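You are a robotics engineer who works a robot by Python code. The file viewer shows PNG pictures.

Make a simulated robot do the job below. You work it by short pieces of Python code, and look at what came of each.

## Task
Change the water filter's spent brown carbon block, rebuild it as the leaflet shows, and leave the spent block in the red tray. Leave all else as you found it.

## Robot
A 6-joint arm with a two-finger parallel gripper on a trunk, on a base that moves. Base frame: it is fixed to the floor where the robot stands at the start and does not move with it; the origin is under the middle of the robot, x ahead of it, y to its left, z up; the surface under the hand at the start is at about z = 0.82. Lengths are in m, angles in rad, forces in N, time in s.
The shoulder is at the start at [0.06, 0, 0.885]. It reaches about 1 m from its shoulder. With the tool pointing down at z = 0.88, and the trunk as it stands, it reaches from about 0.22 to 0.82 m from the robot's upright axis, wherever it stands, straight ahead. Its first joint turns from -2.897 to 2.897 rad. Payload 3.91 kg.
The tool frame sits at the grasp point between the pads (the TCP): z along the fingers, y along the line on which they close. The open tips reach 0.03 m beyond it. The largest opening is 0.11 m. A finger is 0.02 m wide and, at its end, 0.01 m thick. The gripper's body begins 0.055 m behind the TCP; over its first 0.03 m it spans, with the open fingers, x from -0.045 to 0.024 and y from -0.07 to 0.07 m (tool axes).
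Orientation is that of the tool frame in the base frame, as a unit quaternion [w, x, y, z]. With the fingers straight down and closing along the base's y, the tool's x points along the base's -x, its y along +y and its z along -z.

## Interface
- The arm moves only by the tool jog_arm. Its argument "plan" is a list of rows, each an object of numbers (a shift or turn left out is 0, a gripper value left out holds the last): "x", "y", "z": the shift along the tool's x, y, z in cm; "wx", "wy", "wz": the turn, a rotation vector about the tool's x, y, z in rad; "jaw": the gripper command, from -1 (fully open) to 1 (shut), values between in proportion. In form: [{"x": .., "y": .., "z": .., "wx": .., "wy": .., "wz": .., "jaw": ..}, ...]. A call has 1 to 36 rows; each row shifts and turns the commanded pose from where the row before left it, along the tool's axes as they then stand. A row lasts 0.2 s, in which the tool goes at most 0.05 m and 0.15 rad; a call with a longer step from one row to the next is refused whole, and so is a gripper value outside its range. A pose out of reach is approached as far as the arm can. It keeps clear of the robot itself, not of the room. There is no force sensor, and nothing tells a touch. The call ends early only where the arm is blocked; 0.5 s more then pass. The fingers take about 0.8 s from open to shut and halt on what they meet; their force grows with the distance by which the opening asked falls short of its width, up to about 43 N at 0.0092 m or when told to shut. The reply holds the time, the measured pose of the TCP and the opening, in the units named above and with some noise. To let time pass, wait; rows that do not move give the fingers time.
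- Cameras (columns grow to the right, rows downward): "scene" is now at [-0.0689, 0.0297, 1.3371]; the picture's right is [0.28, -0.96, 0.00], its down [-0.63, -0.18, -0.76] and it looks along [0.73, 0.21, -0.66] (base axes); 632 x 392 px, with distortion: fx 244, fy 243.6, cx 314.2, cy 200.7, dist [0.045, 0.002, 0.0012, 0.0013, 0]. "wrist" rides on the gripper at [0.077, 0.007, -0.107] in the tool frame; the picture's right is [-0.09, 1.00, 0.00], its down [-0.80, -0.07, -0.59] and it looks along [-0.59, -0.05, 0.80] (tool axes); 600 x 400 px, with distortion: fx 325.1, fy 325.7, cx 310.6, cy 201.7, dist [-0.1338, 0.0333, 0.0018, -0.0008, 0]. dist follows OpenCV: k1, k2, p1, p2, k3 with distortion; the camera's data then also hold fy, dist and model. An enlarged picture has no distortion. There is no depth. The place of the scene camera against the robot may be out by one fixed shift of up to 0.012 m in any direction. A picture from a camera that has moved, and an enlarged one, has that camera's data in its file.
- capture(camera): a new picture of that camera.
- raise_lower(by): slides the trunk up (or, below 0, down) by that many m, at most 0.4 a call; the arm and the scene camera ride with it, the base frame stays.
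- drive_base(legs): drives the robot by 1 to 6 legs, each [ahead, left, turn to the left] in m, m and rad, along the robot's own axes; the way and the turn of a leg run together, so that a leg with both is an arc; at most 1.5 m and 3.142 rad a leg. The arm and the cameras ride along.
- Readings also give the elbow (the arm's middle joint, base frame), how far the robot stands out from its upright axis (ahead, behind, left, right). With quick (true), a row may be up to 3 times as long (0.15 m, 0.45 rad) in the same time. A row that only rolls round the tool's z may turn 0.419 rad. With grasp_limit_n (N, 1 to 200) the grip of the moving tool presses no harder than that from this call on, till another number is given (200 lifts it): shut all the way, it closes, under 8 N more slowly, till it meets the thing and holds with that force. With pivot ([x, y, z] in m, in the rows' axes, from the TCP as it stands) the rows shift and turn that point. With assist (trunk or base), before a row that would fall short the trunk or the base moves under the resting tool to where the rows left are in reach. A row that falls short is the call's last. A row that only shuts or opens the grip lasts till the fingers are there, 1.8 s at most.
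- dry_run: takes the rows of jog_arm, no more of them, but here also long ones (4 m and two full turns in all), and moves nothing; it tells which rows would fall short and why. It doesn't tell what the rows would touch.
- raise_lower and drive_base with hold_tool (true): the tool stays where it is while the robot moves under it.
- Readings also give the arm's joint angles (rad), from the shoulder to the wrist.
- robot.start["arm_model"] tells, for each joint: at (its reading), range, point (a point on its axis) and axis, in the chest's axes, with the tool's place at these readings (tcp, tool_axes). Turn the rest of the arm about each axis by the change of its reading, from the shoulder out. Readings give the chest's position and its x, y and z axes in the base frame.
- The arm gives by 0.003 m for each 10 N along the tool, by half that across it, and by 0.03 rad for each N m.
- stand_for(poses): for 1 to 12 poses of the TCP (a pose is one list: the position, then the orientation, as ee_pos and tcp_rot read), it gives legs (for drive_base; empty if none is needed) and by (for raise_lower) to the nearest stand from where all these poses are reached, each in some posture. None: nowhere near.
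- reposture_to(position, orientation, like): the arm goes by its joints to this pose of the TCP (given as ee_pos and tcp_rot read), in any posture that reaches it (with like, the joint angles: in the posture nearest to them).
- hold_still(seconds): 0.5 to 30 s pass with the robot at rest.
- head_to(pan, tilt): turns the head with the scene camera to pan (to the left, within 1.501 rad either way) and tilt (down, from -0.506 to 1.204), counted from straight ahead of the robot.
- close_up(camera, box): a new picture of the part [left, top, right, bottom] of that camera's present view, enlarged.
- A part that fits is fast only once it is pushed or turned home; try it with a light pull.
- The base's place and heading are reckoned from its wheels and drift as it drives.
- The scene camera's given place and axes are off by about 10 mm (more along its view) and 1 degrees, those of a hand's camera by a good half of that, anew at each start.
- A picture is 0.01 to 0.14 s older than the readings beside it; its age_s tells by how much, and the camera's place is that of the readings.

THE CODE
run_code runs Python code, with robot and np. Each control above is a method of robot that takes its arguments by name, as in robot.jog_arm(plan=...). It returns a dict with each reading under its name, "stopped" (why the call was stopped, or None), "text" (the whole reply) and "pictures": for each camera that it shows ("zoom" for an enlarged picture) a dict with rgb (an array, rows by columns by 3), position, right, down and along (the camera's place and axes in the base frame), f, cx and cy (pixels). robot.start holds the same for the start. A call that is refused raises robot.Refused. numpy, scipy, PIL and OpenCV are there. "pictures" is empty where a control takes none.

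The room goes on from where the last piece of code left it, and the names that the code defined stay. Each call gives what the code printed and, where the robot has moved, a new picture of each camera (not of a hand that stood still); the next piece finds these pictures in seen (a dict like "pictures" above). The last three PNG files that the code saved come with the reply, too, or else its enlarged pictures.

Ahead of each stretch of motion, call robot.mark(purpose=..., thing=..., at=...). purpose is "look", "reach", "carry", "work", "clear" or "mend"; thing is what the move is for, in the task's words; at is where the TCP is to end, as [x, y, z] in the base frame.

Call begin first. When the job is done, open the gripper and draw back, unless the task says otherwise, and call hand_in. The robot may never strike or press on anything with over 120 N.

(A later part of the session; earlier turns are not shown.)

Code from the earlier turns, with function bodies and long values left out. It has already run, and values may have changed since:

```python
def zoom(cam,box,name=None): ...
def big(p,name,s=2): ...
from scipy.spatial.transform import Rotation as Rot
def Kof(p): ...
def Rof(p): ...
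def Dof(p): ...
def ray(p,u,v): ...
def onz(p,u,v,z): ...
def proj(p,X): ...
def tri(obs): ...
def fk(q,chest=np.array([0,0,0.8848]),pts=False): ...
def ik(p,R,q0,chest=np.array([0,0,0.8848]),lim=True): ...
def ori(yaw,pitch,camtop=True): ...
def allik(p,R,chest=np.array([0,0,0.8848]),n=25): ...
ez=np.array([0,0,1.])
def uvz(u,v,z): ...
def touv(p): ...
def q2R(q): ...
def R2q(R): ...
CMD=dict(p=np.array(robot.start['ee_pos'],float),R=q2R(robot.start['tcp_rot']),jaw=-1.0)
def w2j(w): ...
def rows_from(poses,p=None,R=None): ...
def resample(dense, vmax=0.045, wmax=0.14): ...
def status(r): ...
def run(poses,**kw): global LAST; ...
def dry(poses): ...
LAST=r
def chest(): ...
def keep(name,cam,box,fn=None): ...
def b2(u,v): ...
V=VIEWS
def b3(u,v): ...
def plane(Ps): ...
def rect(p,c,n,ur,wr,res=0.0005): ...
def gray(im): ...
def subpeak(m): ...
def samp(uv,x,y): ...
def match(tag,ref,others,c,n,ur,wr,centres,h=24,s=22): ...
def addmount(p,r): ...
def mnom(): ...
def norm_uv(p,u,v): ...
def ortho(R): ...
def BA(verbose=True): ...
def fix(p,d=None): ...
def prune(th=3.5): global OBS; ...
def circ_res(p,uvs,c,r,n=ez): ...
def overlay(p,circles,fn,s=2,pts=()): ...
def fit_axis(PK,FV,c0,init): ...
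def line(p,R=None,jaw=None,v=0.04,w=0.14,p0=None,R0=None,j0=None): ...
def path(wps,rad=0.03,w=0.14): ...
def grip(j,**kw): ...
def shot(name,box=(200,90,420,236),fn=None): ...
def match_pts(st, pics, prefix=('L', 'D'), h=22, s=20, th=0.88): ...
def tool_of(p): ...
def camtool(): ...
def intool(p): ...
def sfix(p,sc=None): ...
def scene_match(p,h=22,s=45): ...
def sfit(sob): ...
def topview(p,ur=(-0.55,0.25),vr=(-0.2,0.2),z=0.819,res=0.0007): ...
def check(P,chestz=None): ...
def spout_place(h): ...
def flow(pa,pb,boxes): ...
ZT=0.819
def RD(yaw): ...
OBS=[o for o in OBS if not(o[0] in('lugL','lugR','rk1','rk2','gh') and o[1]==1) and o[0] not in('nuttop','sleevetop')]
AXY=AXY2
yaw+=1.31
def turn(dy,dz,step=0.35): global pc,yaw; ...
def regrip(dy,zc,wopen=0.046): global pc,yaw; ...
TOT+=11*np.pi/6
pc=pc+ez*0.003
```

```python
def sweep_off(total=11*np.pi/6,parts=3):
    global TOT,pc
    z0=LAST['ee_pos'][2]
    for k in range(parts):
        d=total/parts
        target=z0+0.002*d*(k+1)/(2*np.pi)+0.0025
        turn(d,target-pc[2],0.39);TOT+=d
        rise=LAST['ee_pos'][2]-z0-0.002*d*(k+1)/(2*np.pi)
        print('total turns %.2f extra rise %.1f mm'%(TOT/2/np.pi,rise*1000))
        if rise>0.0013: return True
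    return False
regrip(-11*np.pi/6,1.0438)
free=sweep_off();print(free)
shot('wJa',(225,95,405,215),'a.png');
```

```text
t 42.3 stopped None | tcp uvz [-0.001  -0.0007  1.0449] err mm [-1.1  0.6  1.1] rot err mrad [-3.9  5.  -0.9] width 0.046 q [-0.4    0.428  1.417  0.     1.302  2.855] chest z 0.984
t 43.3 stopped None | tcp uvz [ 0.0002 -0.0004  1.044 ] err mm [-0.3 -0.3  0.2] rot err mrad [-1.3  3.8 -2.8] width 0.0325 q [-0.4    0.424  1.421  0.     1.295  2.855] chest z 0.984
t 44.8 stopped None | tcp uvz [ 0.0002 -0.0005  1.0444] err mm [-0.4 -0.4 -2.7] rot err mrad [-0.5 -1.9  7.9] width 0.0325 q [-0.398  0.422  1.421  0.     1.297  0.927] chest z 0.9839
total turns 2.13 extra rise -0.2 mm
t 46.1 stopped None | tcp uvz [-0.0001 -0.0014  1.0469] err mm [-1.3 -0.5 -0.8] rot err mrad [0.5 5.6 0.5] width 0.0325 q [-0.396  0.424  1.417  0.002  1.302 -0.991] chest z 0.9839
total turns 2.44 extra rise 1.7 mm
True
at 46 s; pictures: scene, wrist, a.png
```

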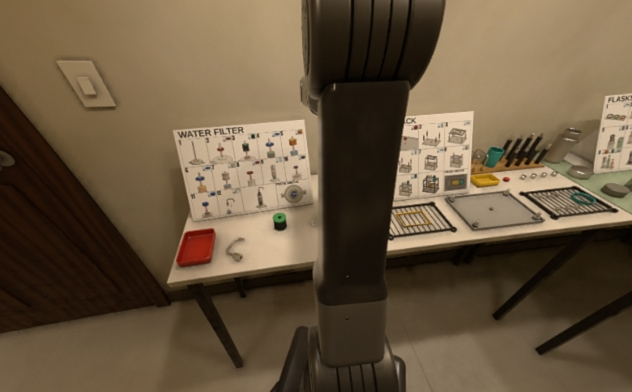

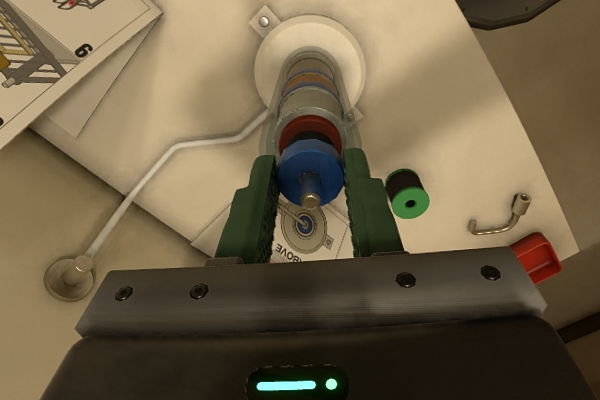

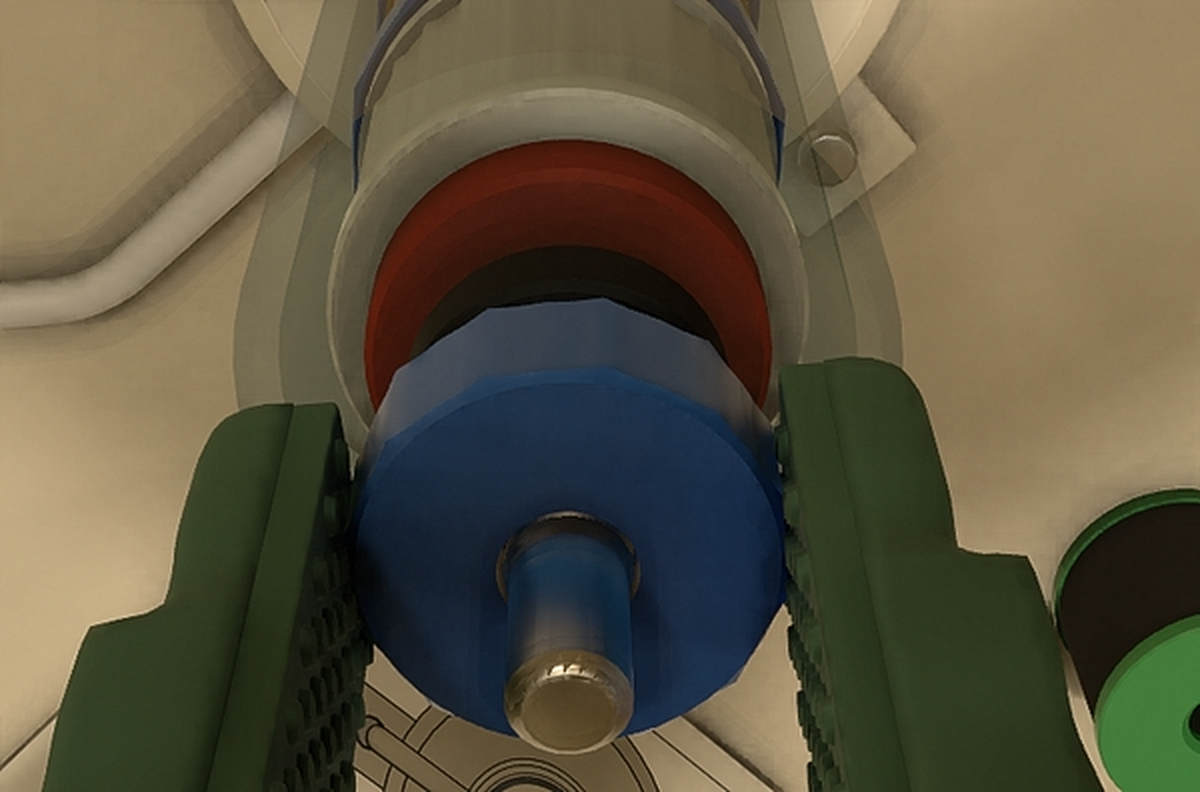

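```python
run(line(pc+ez*0.005,v=0.0025));pc=pc+ez*0.005
shot('wKa',(225,95,405,215),'a.png');
```

```text
t 47.0 stopped None | tcp uvz [-0.0001 -0.0015  1.047 ] err mm [-1.4 -0.5 -5.7] rot err mrad [-1.   4.4  3.3] width 0.0325 q [-0.398  0.421  1.421  0.002  1.3   -0.991] chest z 0.9844
at 47 s; pictures: scene, wrist, a.png
```

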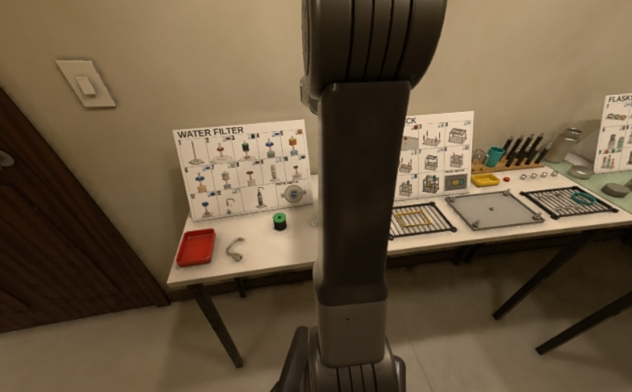

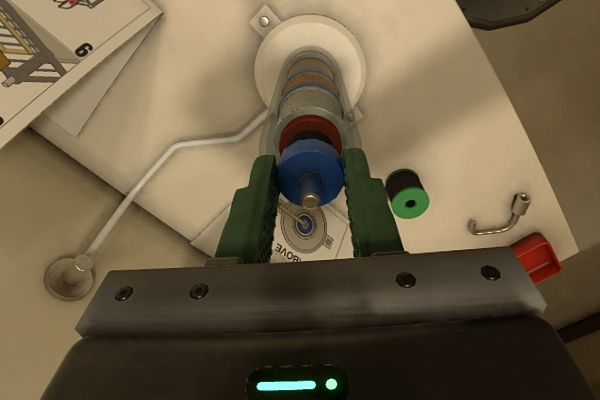

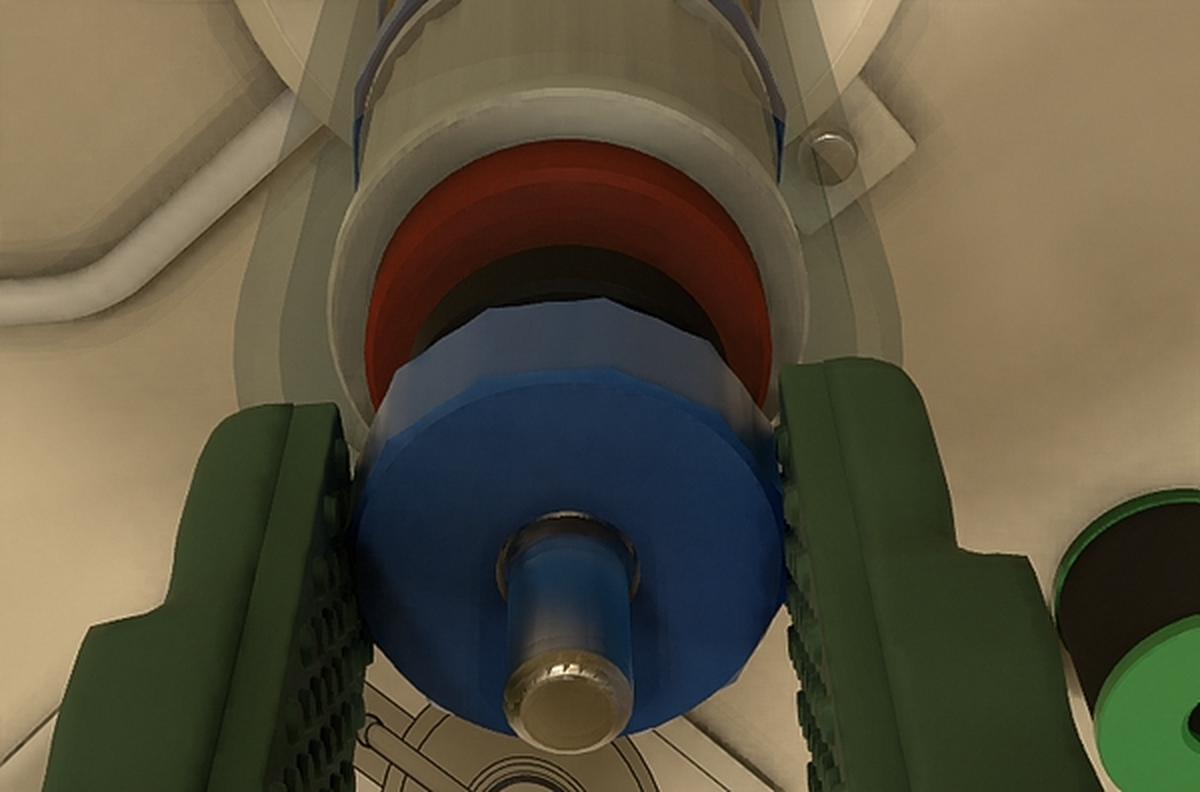

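```python
pc=uvz(0,0,1.0495)
turn(11*np.pi/18,0.0006,0.39);TOT+=11*np.pi/18
shot('wLa',(225,95,405,215),'a.png');print(TOT/2/np.pi)
```

```text
Traceback (most recent call last):
  File "code44", line 2, in <module>
    turn(11*np.pi/18,0.0006,0.39);TOT+=11*np.pi/18
    ~~~~^^^^^^^^^^^^^^^^^^^^^^^^^
  File "code38", line 5, in turn
    return run(P)
  File "code8", line 22, in run
    r=robot.jog_arm(plan=rows_from(ch),**kw)
Refused: row 1 steps farther than a row can; nothing moved
at 47 s; pictures: scene, wrist
```

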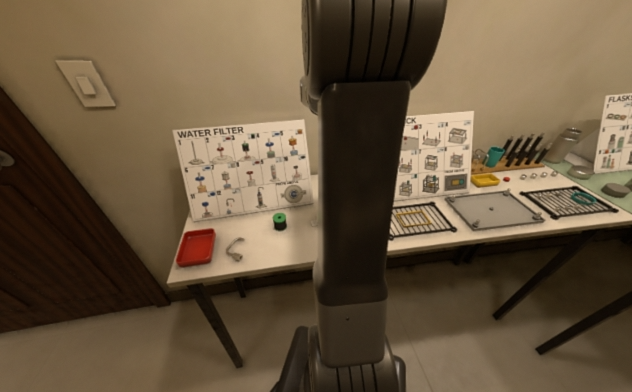

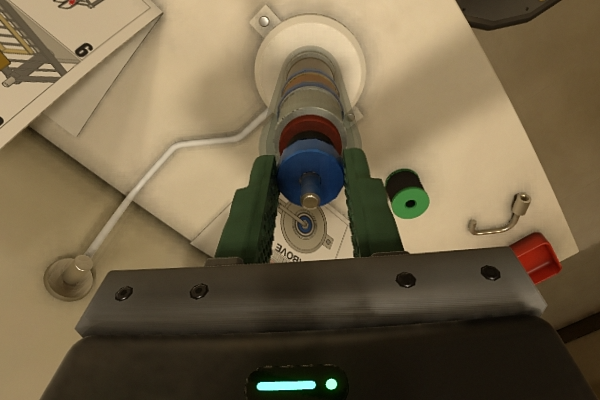

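```python
yaw-=11*np.pi/18;print(np.abs(RD(yaw)-CMD['R']).max())
def turn(dy,dz,step=0.39,p0=None):
    global yaw,pc
    P=[];s=pc if p0 is None else p0
    if np.linalg.norm(s-CMD['p'])>1e-4: P.append((s,RD(yaw),None))
    n=int(np.ceil(abs(dy)/step));P+=[(s+ez*dz*(i+1)/n,RD(yaw+dy*(i+1)/n),None) for i in range(n)]
    r=run(P);yaw+=dy;pc=s+ez*dz
    return r
turn(11*np.pi/18,0.0006,p0=uvz(0,0,1.0495));TOT+=11*np.pi/18
shot('wLa',(225,95,405,215),'a.png');print(TOT/2/np.pi)
```

```text
8.604228440844963e-16
t 48.8 stopped None | tcp uvz [-0.0001 -0.0012  1.0472] err mm [-1.1 -0.4 -2.9] rot err mrad [-6.3  3.5  5.9] width 0.0325 q [-0.398  0.424  1.417 -0.002  1.304 -2.911] chest z 0.9848
2.7458641150450247
at 49 s; pictures: scene, wrist, a.png
```

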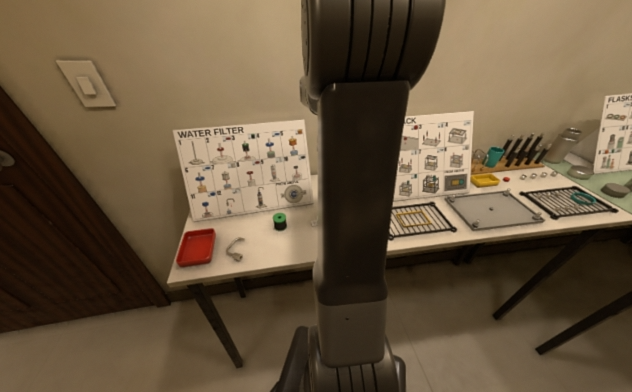

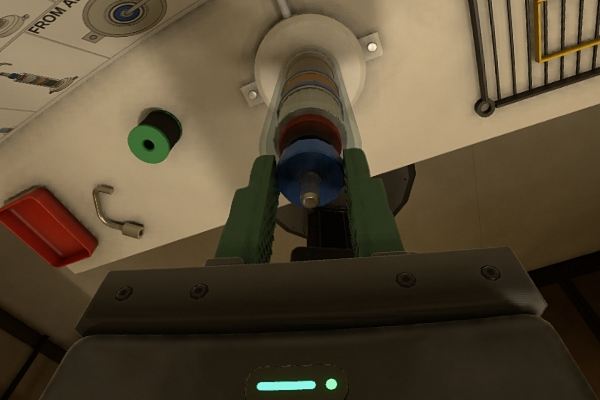

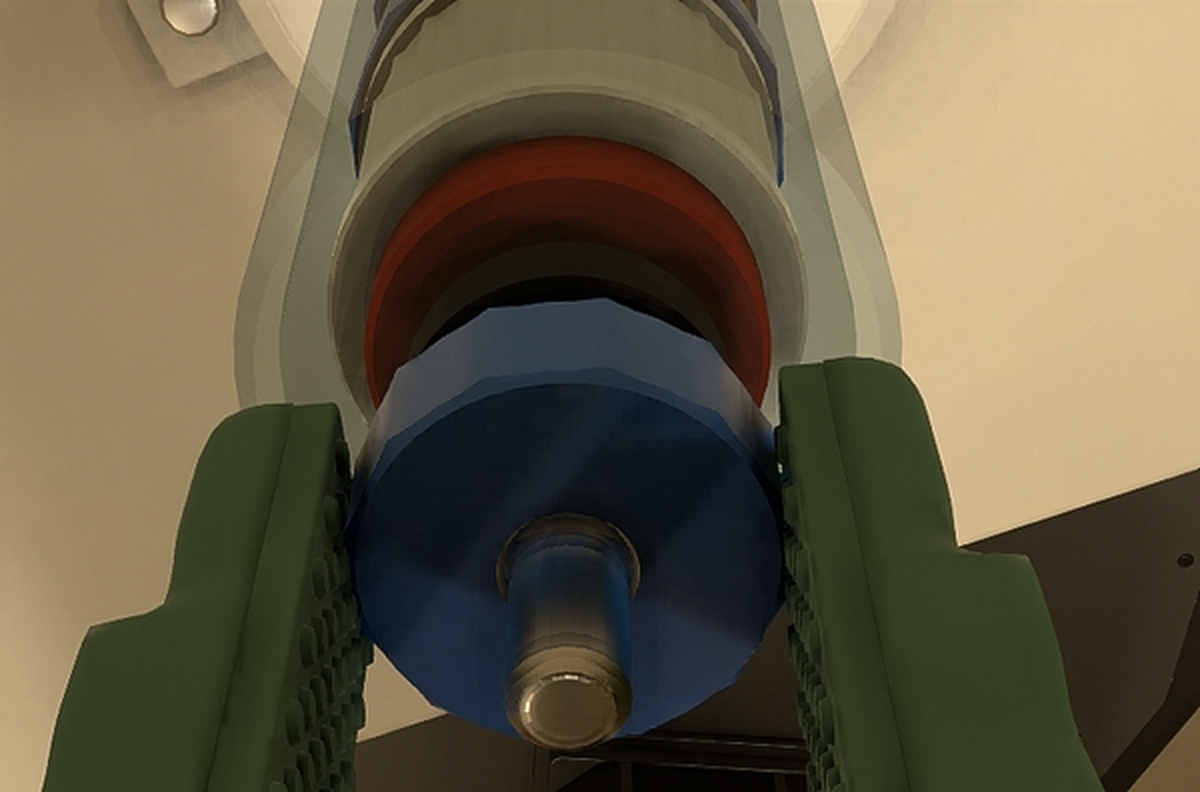

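```python
ZN0=1.0418
def sweep_off(total=11*np.pi/6,parts=2):
    global TOT,pc
    z0=LAST['ee_pos'][2]
    for k in range(parts):
        d=total/parts
        target=z0+0.002*d*(k+1)/(2*np.pi)+0.0035
        turn(d,target-pc[2],0.39);TOT+=d
        err=LAST['ee_pos'][2]-pc[2]
        print('total turns %.2f err %.1f mm'%(TOT/2/np.pi,err*1000))
        if err>-0.001: return True
    return False
regrip(-11*np.pi/6,ZN0+0.002*TOT/2/np.pi-0.001)
shot('wMa',(225,95,405,215),'a.png');
free=sweep_off();print(free)
shot('wNa',(225,95,405,215),'b.png');
```

```text
t 52.6 stopped None | tcp uvz [0.0014 0.0001 1.0485] err mm [ 0.7 -1.2  2.2] rot err mrad [-1.9 -0.7 -0.2] width 0.0465 q [-0.396  0.422  1.417 -0.002  1.299  2.852] chest z 0.9849
t 53.5 stopped None | tcp uvz [-0.0005 -0.0018  1.0489] err mm [-1.9 -0.3  2.6] rot err mrad [-0.   0.  -2.8] width 0.0326 q [-0.398  0.424  1.414  0.     1.304  2.855] chest z 0.9843
t 55.5 stopped None | tcp uvz [-0.0001  0.0001  1.0486] err mm [ 0.   0.2 -4.7] rot err mrad [-2.  -0.4  1.1] width 0.0326 q [-0.4    0.419  1.417 -0.002  1.306 -0.028] chest z 0.9834
total turns 3.20 err -4.7 mm
t 57.6 stopped None | tcp uvz [ 0.0011 -0.0002  1.0494] err mm [ 0.3 -1.  -4.8] rot err mrad [-2.2  1.8  7.8] width 0.0323 q [-0.398  0.419  1.415  0.     1.309 -2.915] chest z 0.9835
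total turns 3.66 err -4.8 mm
False
at 58 s; pictures: scene, wrist, a.png, b.png
```

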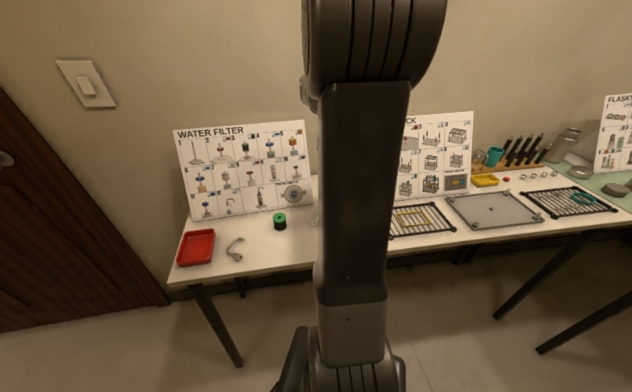

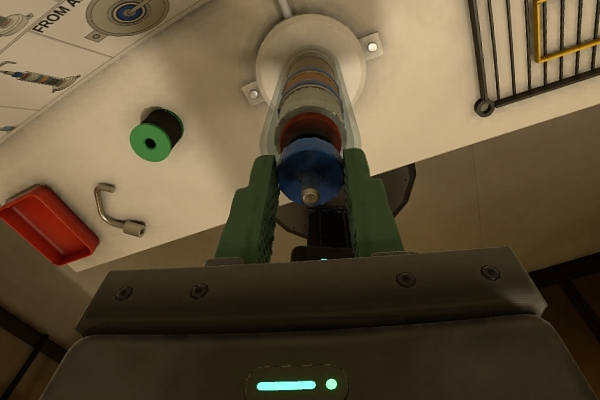

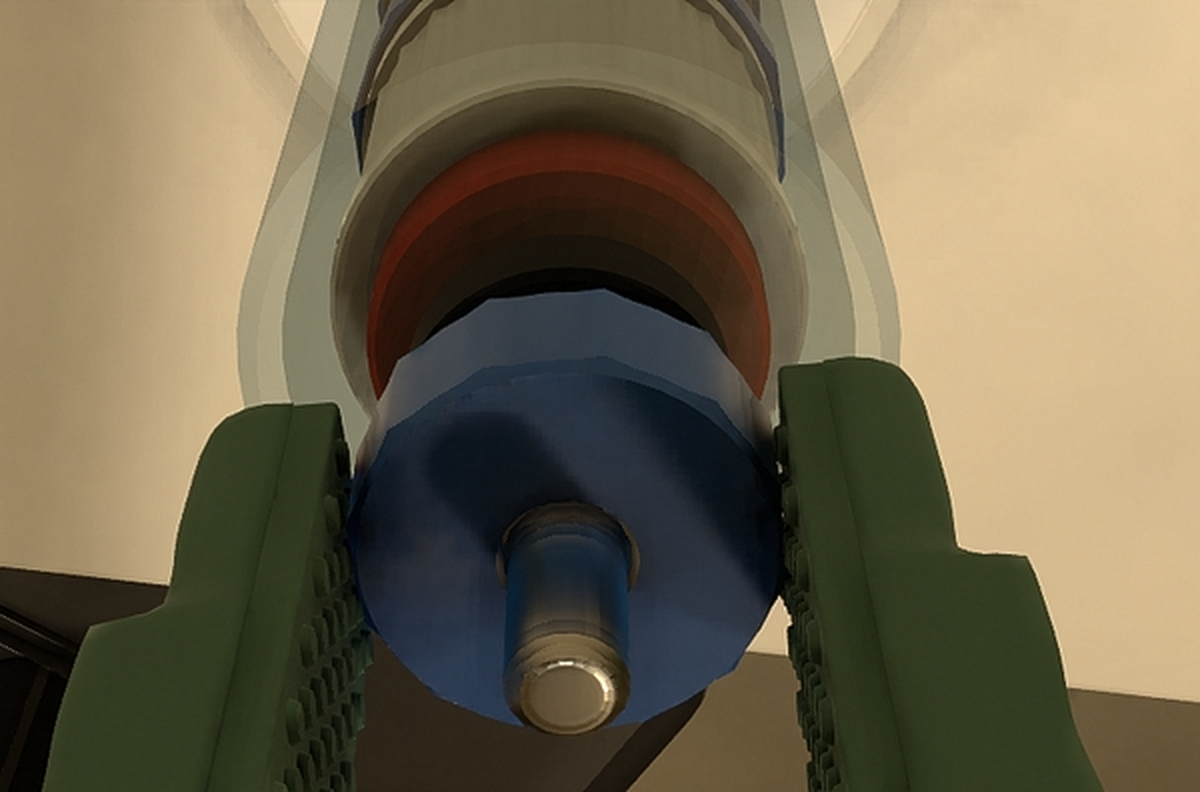

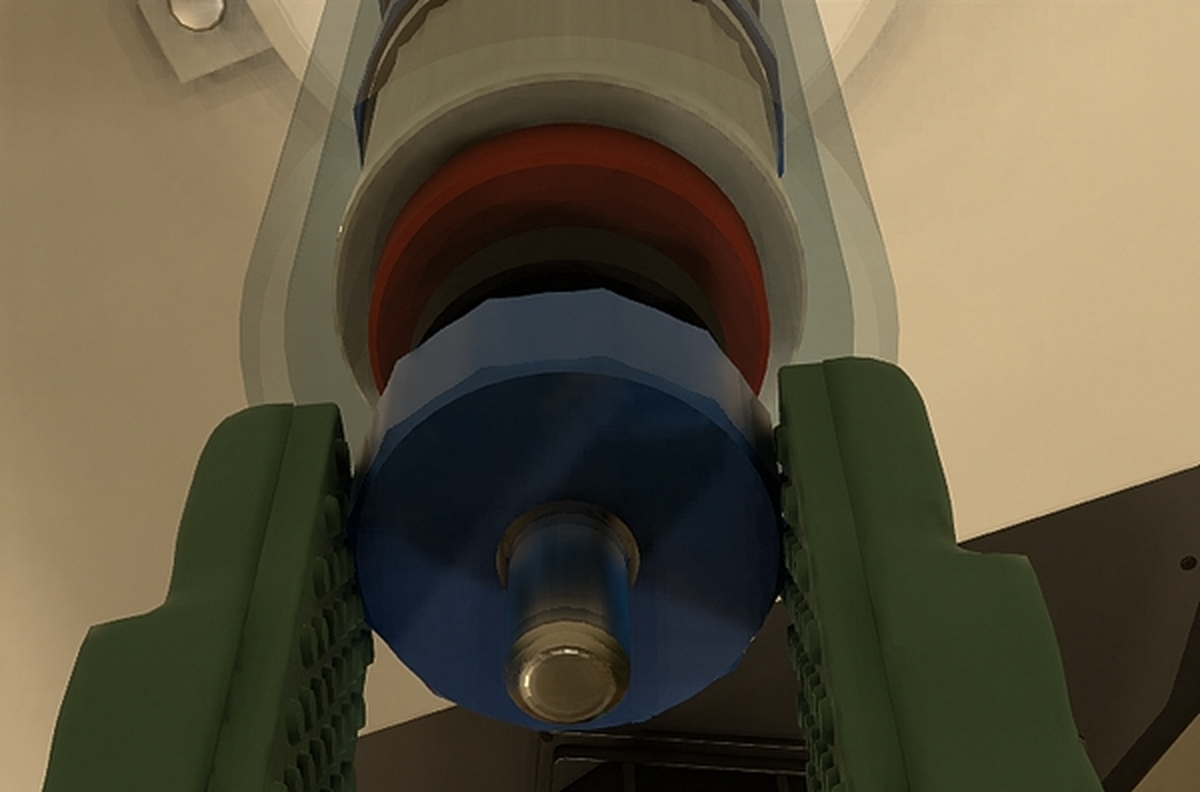

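```python
def one_sweep():
    global TOT
    zn=ZN0+0.002*TOT/2/np.pi
    regrip(-11*np.pi/6,zn-0.0015)
    d=11*np.pi/6
    turn(d,0.002*d/2/np.pi,0.412,p0=uvz(0,0,zn+0.003));TOT+=d
    err=LAST['ee_pos'][2]-pc[2]
    print('total turns %.2f err %.1f mm'%(TOT/2/np.pi,err*1000))
    return err>-0.0012
free=one_sweep()
shot('wOa',(225,95,405,215),'a.png');
```

```text
t 61.4 stopped None | tcp uvz [0.0009 0.     1.0489] err mm [ 0.4 -0.8  1.3] rot err mrad [-1.3  3.8  3.5] width 0.0464 q [-0.398  0.422  1.412  0.     1.309  2.852] chest z 0.983
t 62.9 stopped None | tcp uvz [0.001  0.0001 1.0492] err mm [ 0.5 -0.8  1.6] rot err mrad [ 1.9  0.7 -0.2] width 0.0325 q [-0.398  0.422  1.414  0.     1.307  2.852] chest z 0.983
t 66.4 stopped None | tcp uvz [ 0.0008 -0.0006  1.0552] err mm [-0.2 -0.9  1.2] rot err mrad [-4.  -0.3  3.9] width 0.0325 q [-0.4    0.415  1.405 -0.003  1.321 -2.909] chest z 0.983
total turns 4.58 err 1.2 mm
at 66 s; pictures: scene, wrist, a.png
```

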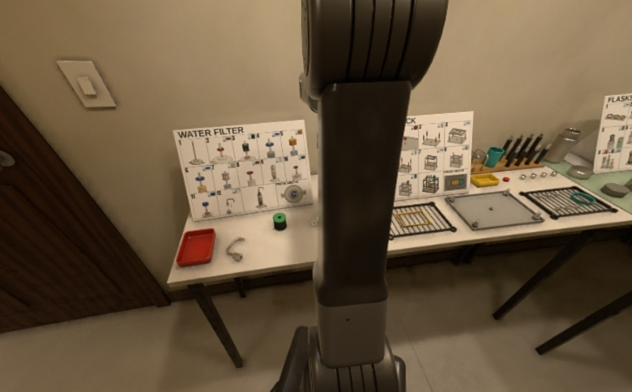

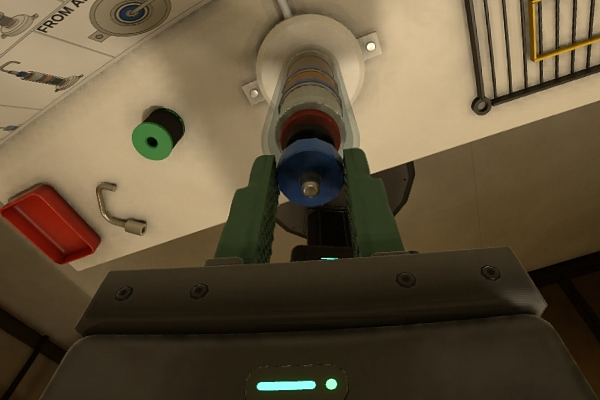

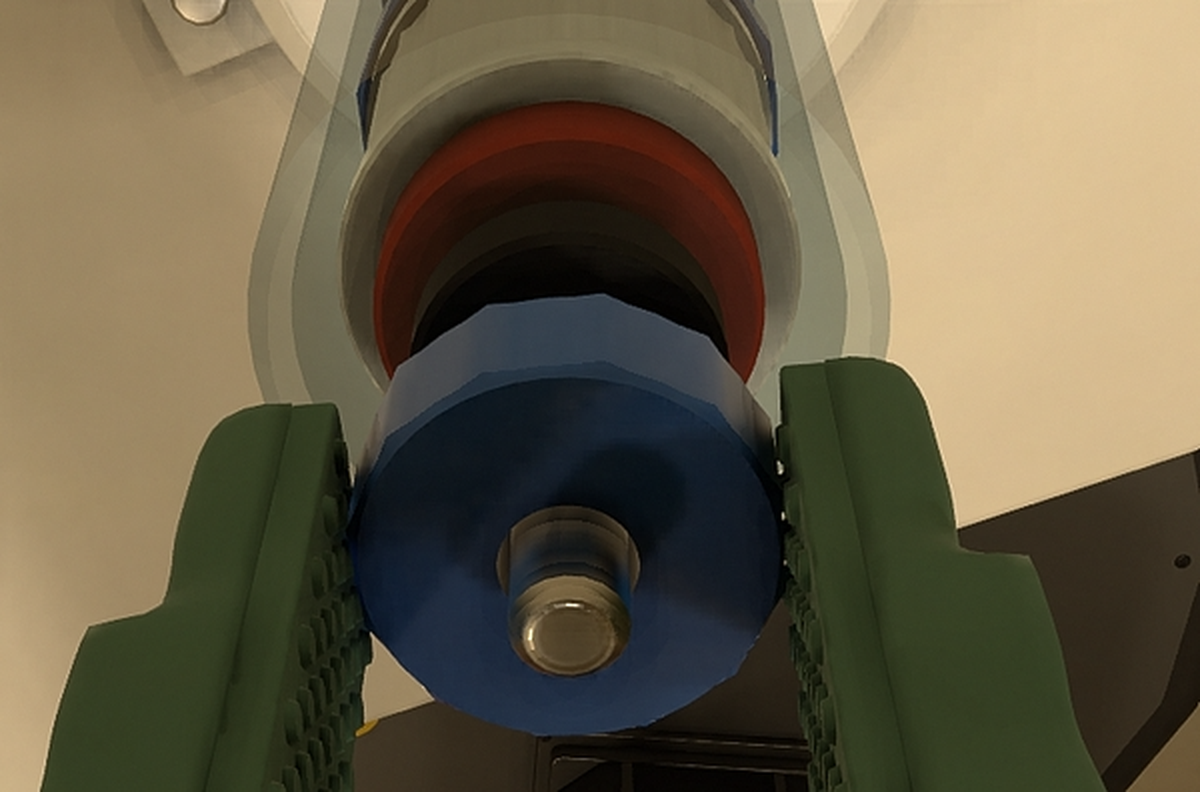

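```python
PARK={}
def at(u,v,z): return uvz(u,v,z)
Yn=5.2
pk=at(-0.245,-0.045,ZT+0.036-0.002)
robot.mark(purpose='carry',thing='blue nut: set it on the table',at=pk.tolist())
P=path([(at(0,0,1.105),None,None,0.015,0.012),(at(-0.12,-0.035,1.08),RD(5.85),None,0.045,0.06),(pk+ez*0.05,RD(Yn),None,0.047,0.03),(pk+ez*0.008,None,None,0.025,0),(pk,None,None,0.004)])
check(P);run(P)
PARK['nut']=(pk.copy(),RD(Yn),dict(LAST))
shot('wPa',(225,95,405,215),'a.png');
big(zoom('scene',[305,155,370,235]),'b.png')
```

```text
rows 17 max step 0.21 min [-0.96  0.32  1.32 -0.    0.77 -2.91  0.  ] max [-0.399  0.667  1.708  0.     1.441 -1.103  0.   ]
t 69.9 stopped None | tcp uvz [-0.2459 -0.0468  0.856 ] err mm [-2.  0.  3.] rot err mrad [-0.7  2.7  3.7] width 0.0325 q [-0.955  0.66   1.71   0.007  0.773 -1.114] chest z 0.9835
at 70 s; pictures: scene, wrist, a.png, b.png
```

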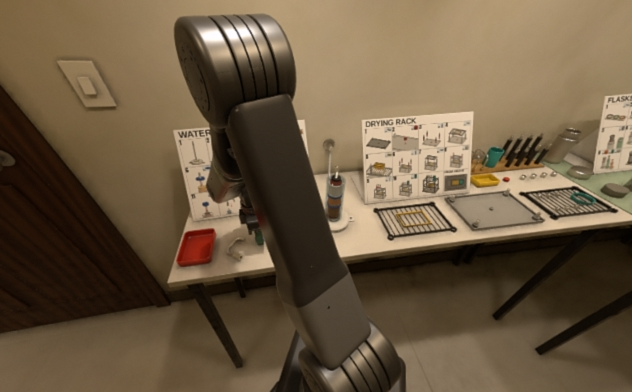

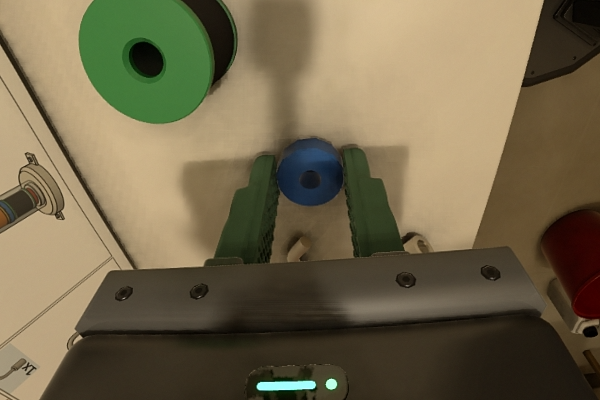

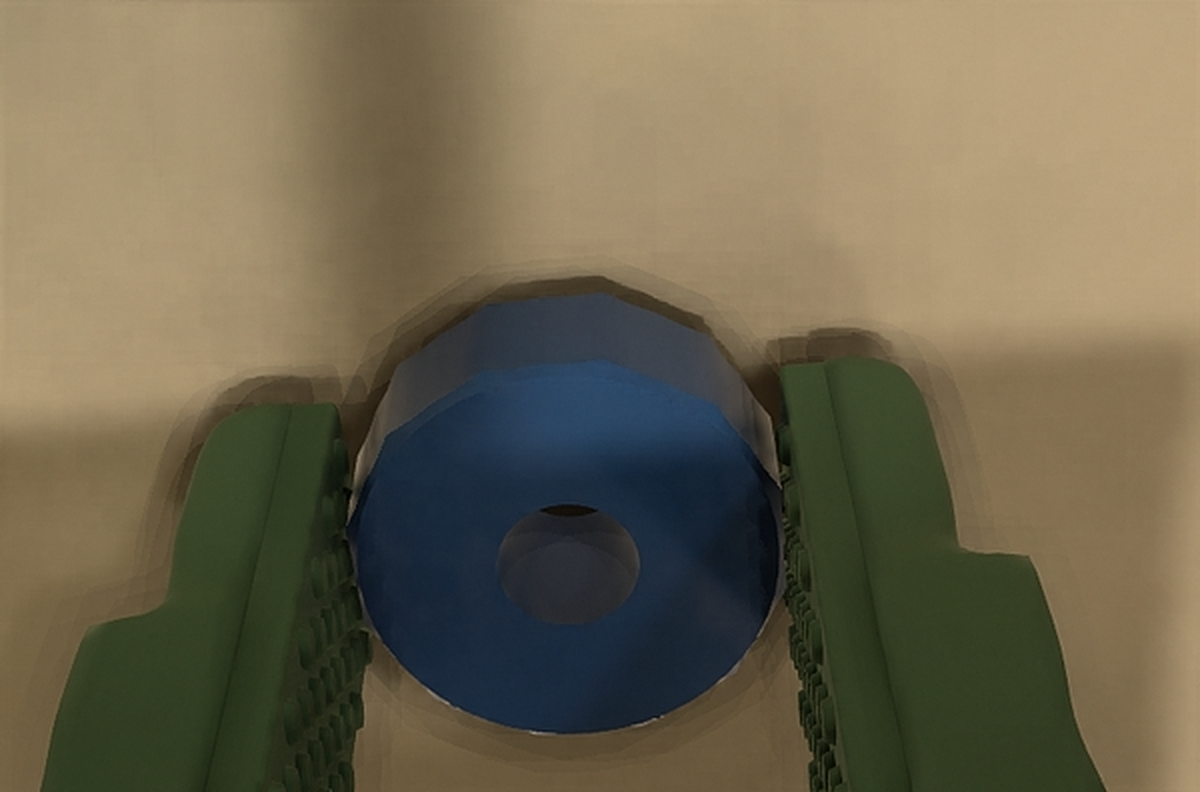

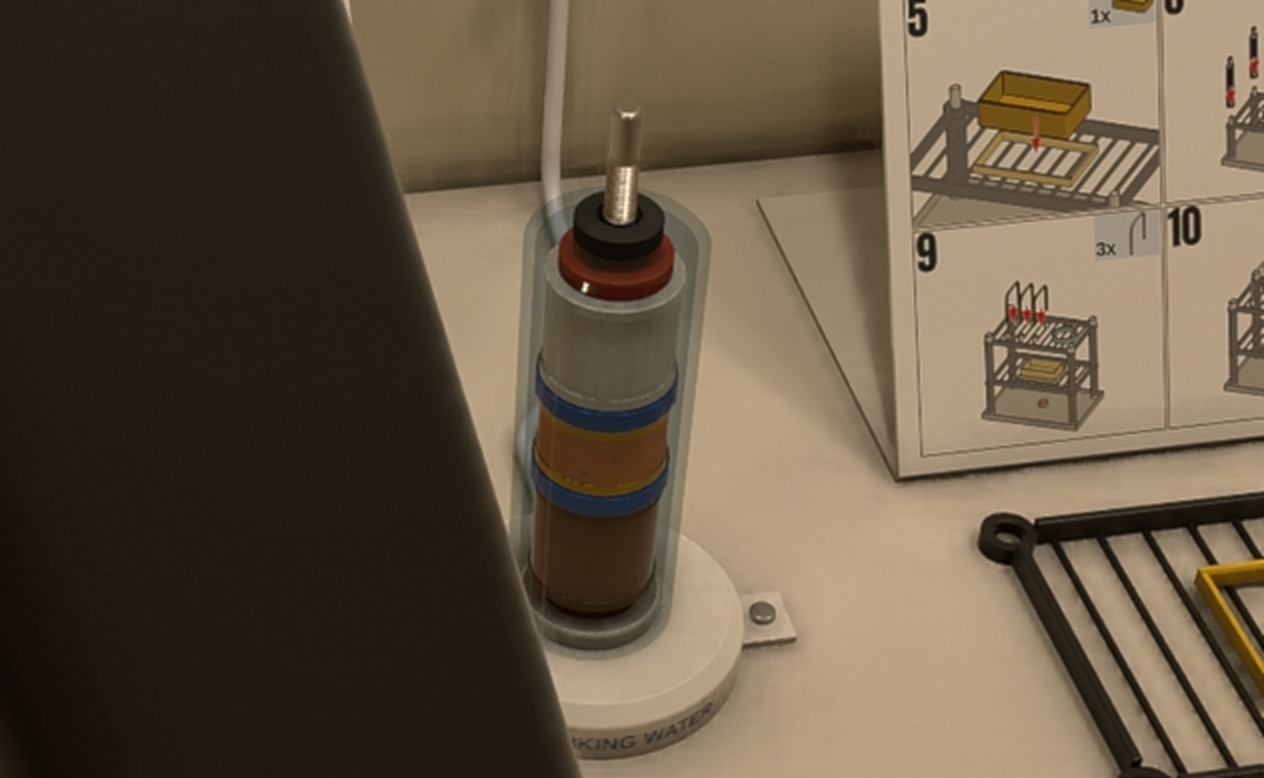

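```python
sz7=zoom('scene',[305,155,370,235])
def release(w,dz=0.0007,n=3):
    p=CMD['p']+ez*dz
    return run([(p,CMD['R'],w2j(w))]*n)
robot.mark(purpose='clear',thing='blue nut',at=(pk+ez*0.06).tolist())
release(0.046)
shot('wQa',(225,95,405,215),'a.png');
Yw=3.85
robot.mark(purpose='reach',thing='black washer of the water filter',at=at(0,0,1.030).tolist())
P=path([(pk+ez*0.06,None,None,0.03),(at(-0.12,-0.03,1.09),RD(4.35),w2j(0.042),0.047,0.06),(at(0,0,1.11),RD(Yw),None,0.045,0.025),(at(0,0,1.045),None,None,0.025,0),(at(0,0,1.030),None,None,0.008)])
check(P);run(P)
q=shot('wRa',(225,95,405,215));overlay(q,[(np.r_[AXY,1.0075],0.014),(np.r_[AXY,0.9995],0.014),(np.r_[AXY,1.0454],0.0032)],'b.png')
```

```text
t 71.7 stopped None | tcp uvz [-0.2444 -0.0457  0.8544] err mm [-0.4 -0.9  0.7] rot err mrad [-2.4  3.8  3.7] width 0.0456 q [-0.953  0.665  1.71   0.005  0.77  -1.114] chest z 0.9834
rows 17 max step 0.09 min [-0.95  0.32  1.32 -0.    0.81 -1.11  0.  ] max [-0.398  0.631  1.697  0.     1.454 -0.31   0.   ]
t 75.5 stopped None | tcp uvz [ 0.0003 -0.0027  1.03  ] err mm [-2.3 -1.4  0. ] rot err mrad [3.1 3.3 2.8] width 0.0423 q [-0.394  0.44   1.445  0.003  1.257 -0.318] chest z 0.9859
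at 75 s; pictures: scene, wrist, a.png, b.png
```

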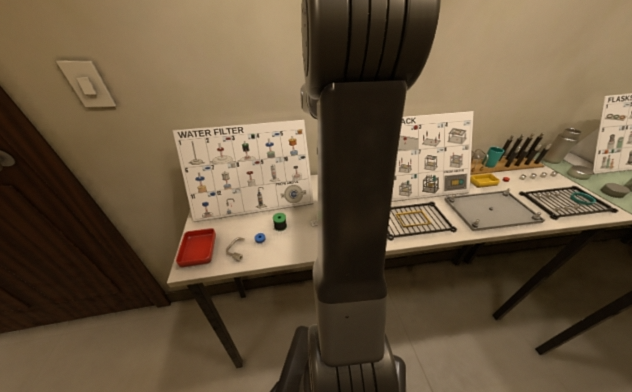

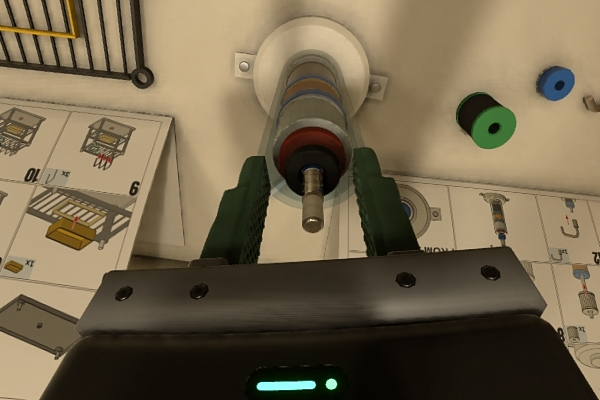

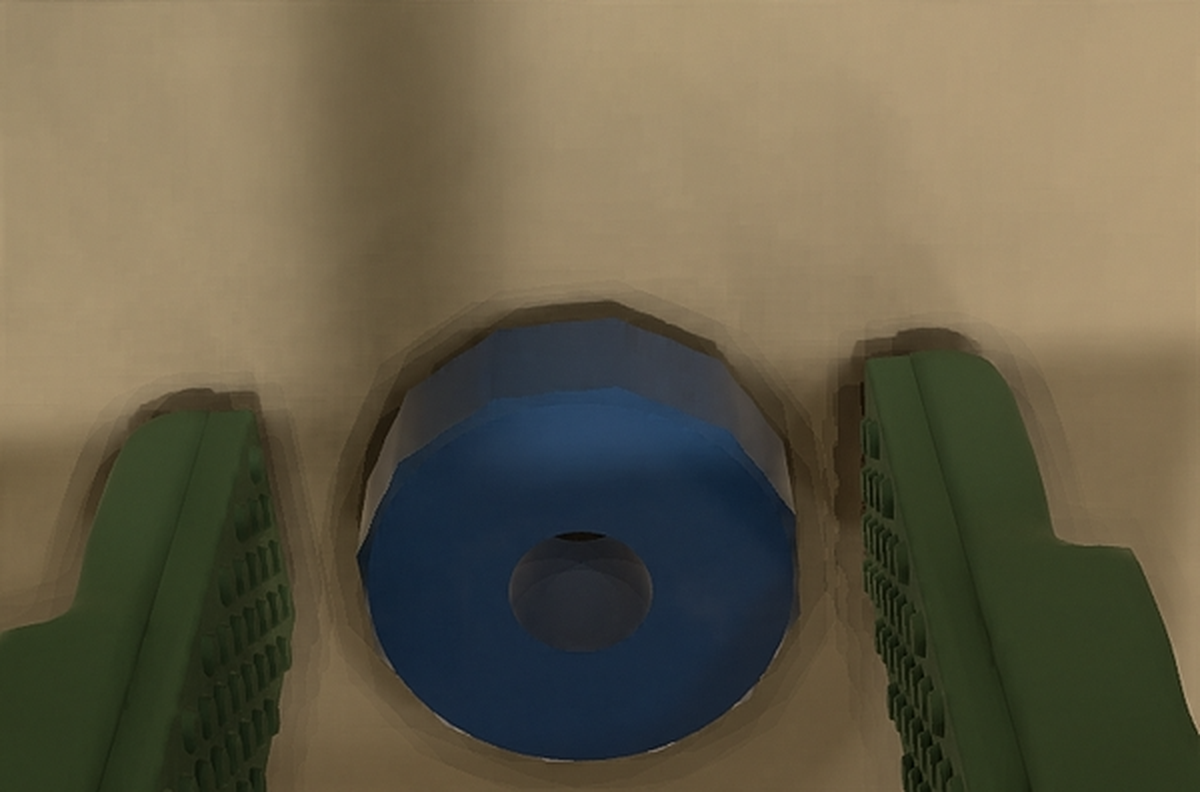

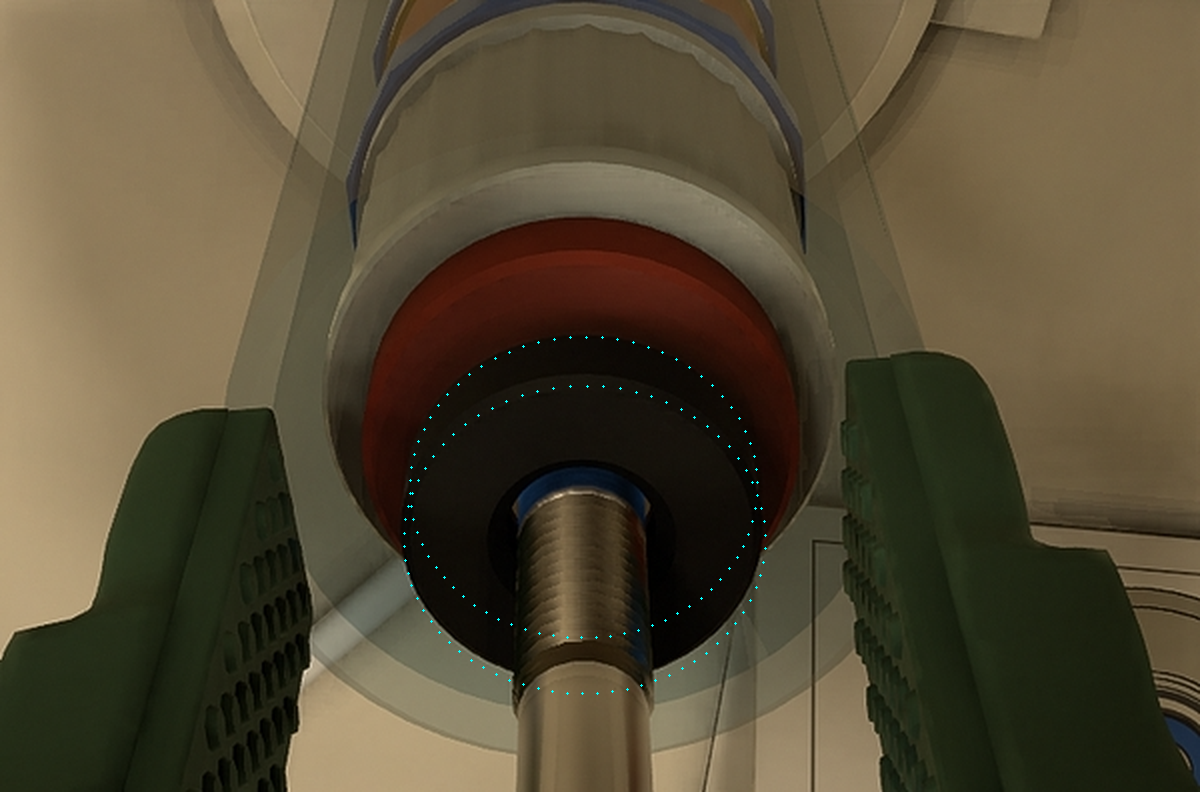

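```python
shot('wRb',(270,160,360,245),'a.png');shot('wRc',(225,10,400,125),'b.png');
pt,Rt=tool_of(V['wRb']);print('picture pose',touv(pt))
```

```text
picture pose [ 0.0015 -0.0009  1.0306]
at 75 s; pictures: a.png, b.png
```

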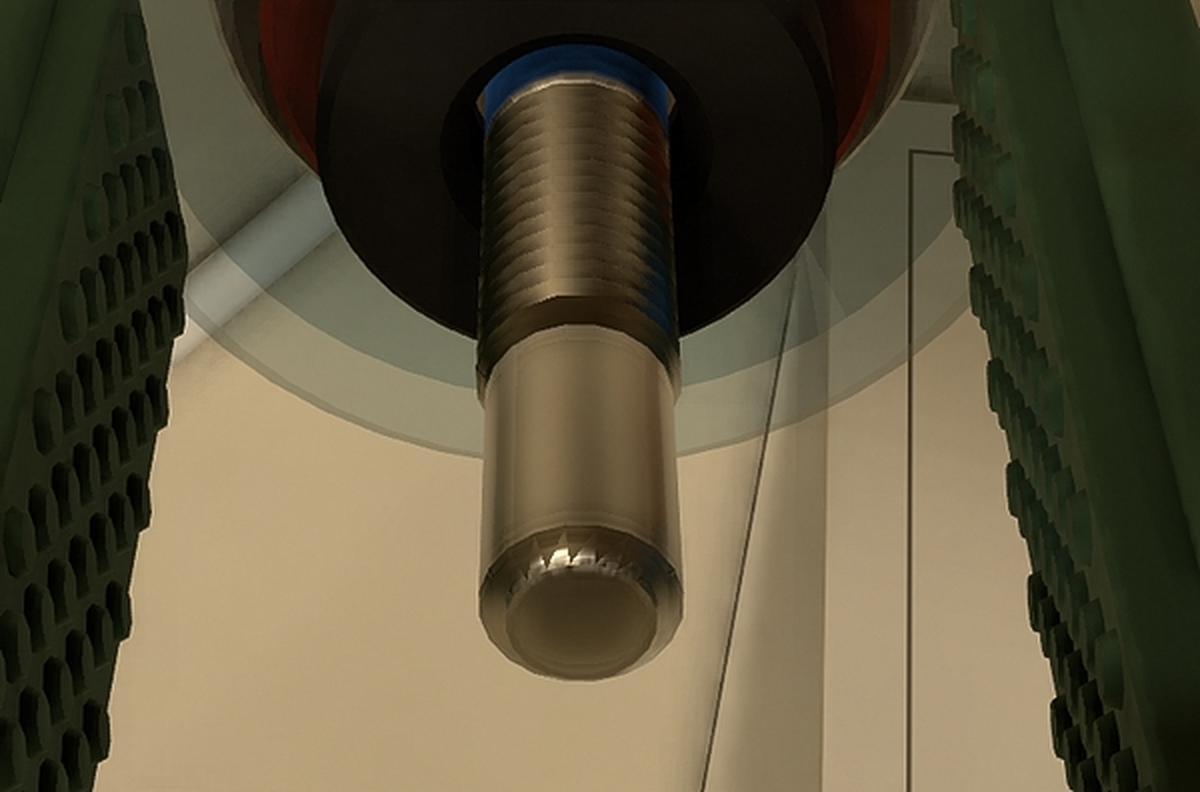

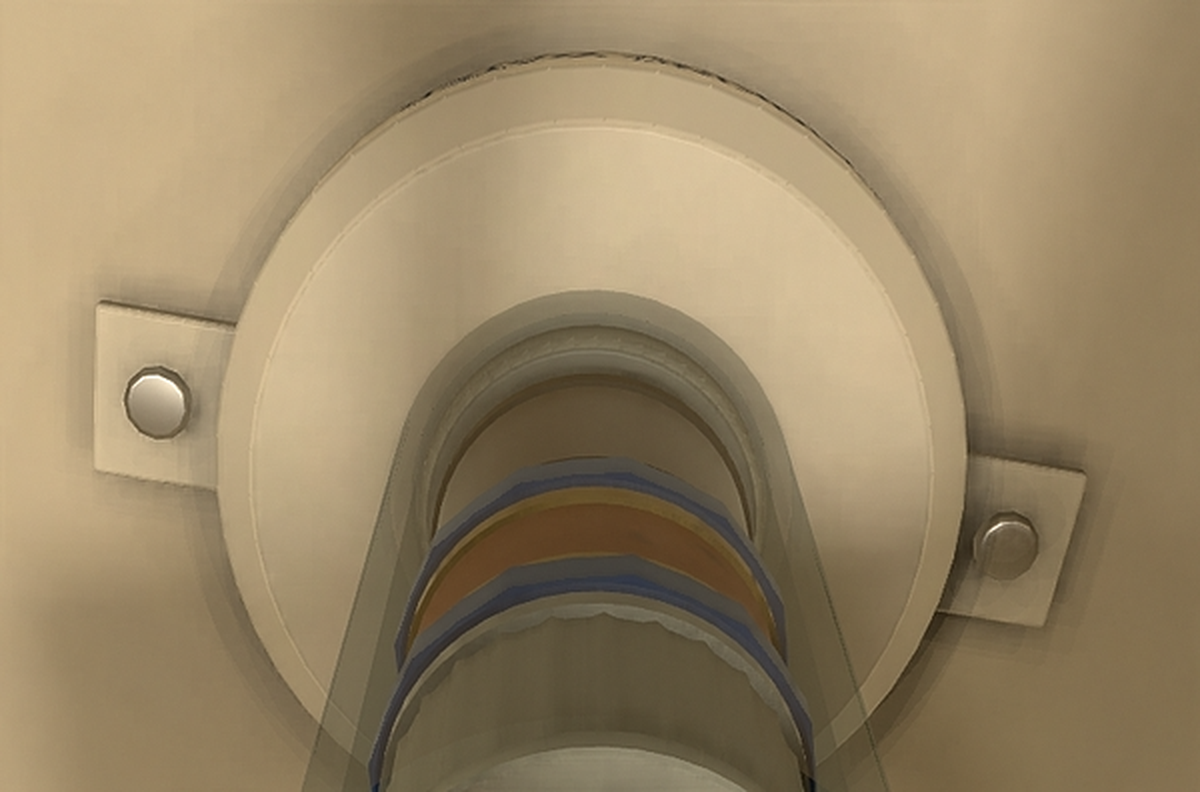

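```python
keep('wRL','wrist',[380,160,600,330]);keep('wRR','wrist',[0,80,200,290]);keep('wRg','wrist',[450,80,530,160],'a.png')
match_pts(20,[V['wRL'],V['wRR']])
for nm,o in dict(lugR=[(20,'wRc',157,403)],lugL=[(20,'wRc',1007,546)],tip=[(20,'wRb',581,622),(9,'w9a',597,589)]).items():
    for s_,k,u,v in o: OBS.append((nm,s_,V[k],*b2(u,v),1.2))
MC,DST,WP=BA();prune()
for k in ['lugL','lugR','gh','sleeveT','tip']: print(k,WP[k],touv(WP[k]))
def true_tool(p,d=None):
    q=fix(p,d);t,R=camtool();Rt=Rof(q)@R.T;return q['position']-Rt@t,Rt
pt,Rt=true_tool(V['wRb'],DST[20]);print(touv(pt),'tip in tool',Rt.T@(WP['tip']-pt),Rot.from_matrix(Rt@CMD['R'].T).as_rotvec()*1000)
```

```text
matched 7
mount [  1.093   -1.9569 -10.0221   1.1821  -4.1709   1.3279] +- [0.1916 0.5995 0.8827 1.7117 1.0783 1.1223]
g [ 0.0097 -0.0099  0.0292  0.0007  0.0236 -0.0648  0.0249  0.0455  0.    ]
st [[ 0.0138  0.6623  0.4913  0.7212 -1.9726  0.3689]
 [ 0.198   0.027  -0.0538  2.2994  0.2474  0.2641]
 [-0.0853 -0.1752  0.4727  0.0145 -1.097   0.9212]
 [ 0.0142 -0.1118 -0.4677 -1.8304  0.2937 -0.8709]
 [ 0.0902 -0.2097 -0.4443  0.2198 -0.3343  0.068 ]
 [-0.2405  0.042   0.0334 -0.1891 -0.0167  0.1847]]
rms 0.31005221787597126 tool [-0.3  0.1  0.2  0.3  0.   0.1  0.  -2.  -0.6 -0.4  0.6 -1.4 -0.   0.3 -0.7  1.   0.3 -0.2  0.3  0.2 -0.4  0.2 -0.4 -0.2]
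lugL [0.486  0.1794 0.8248] [-0.0653 -0.0007  0.8248]
lugR [0.5436 0.0623 0.8249] [0.0652 0.0002 0.8249]
gh [0.4407 0.2843 0.8642] [-0.1795  0.0041  0.8642]
sleeveT [0.5154 0.121  1.0553] [0.0001 0.0004 1.0553]
tip [0.5148 0.1207 1.0456] [ 0.0001 -0.0004  1.0456]
[ 0.0014 -0.0011  1.0307] tip in tool [-0.0011  0.0011 -0.0149] [4.399  2.1801 3.1816]
at 75 s; pictures: a.png
```

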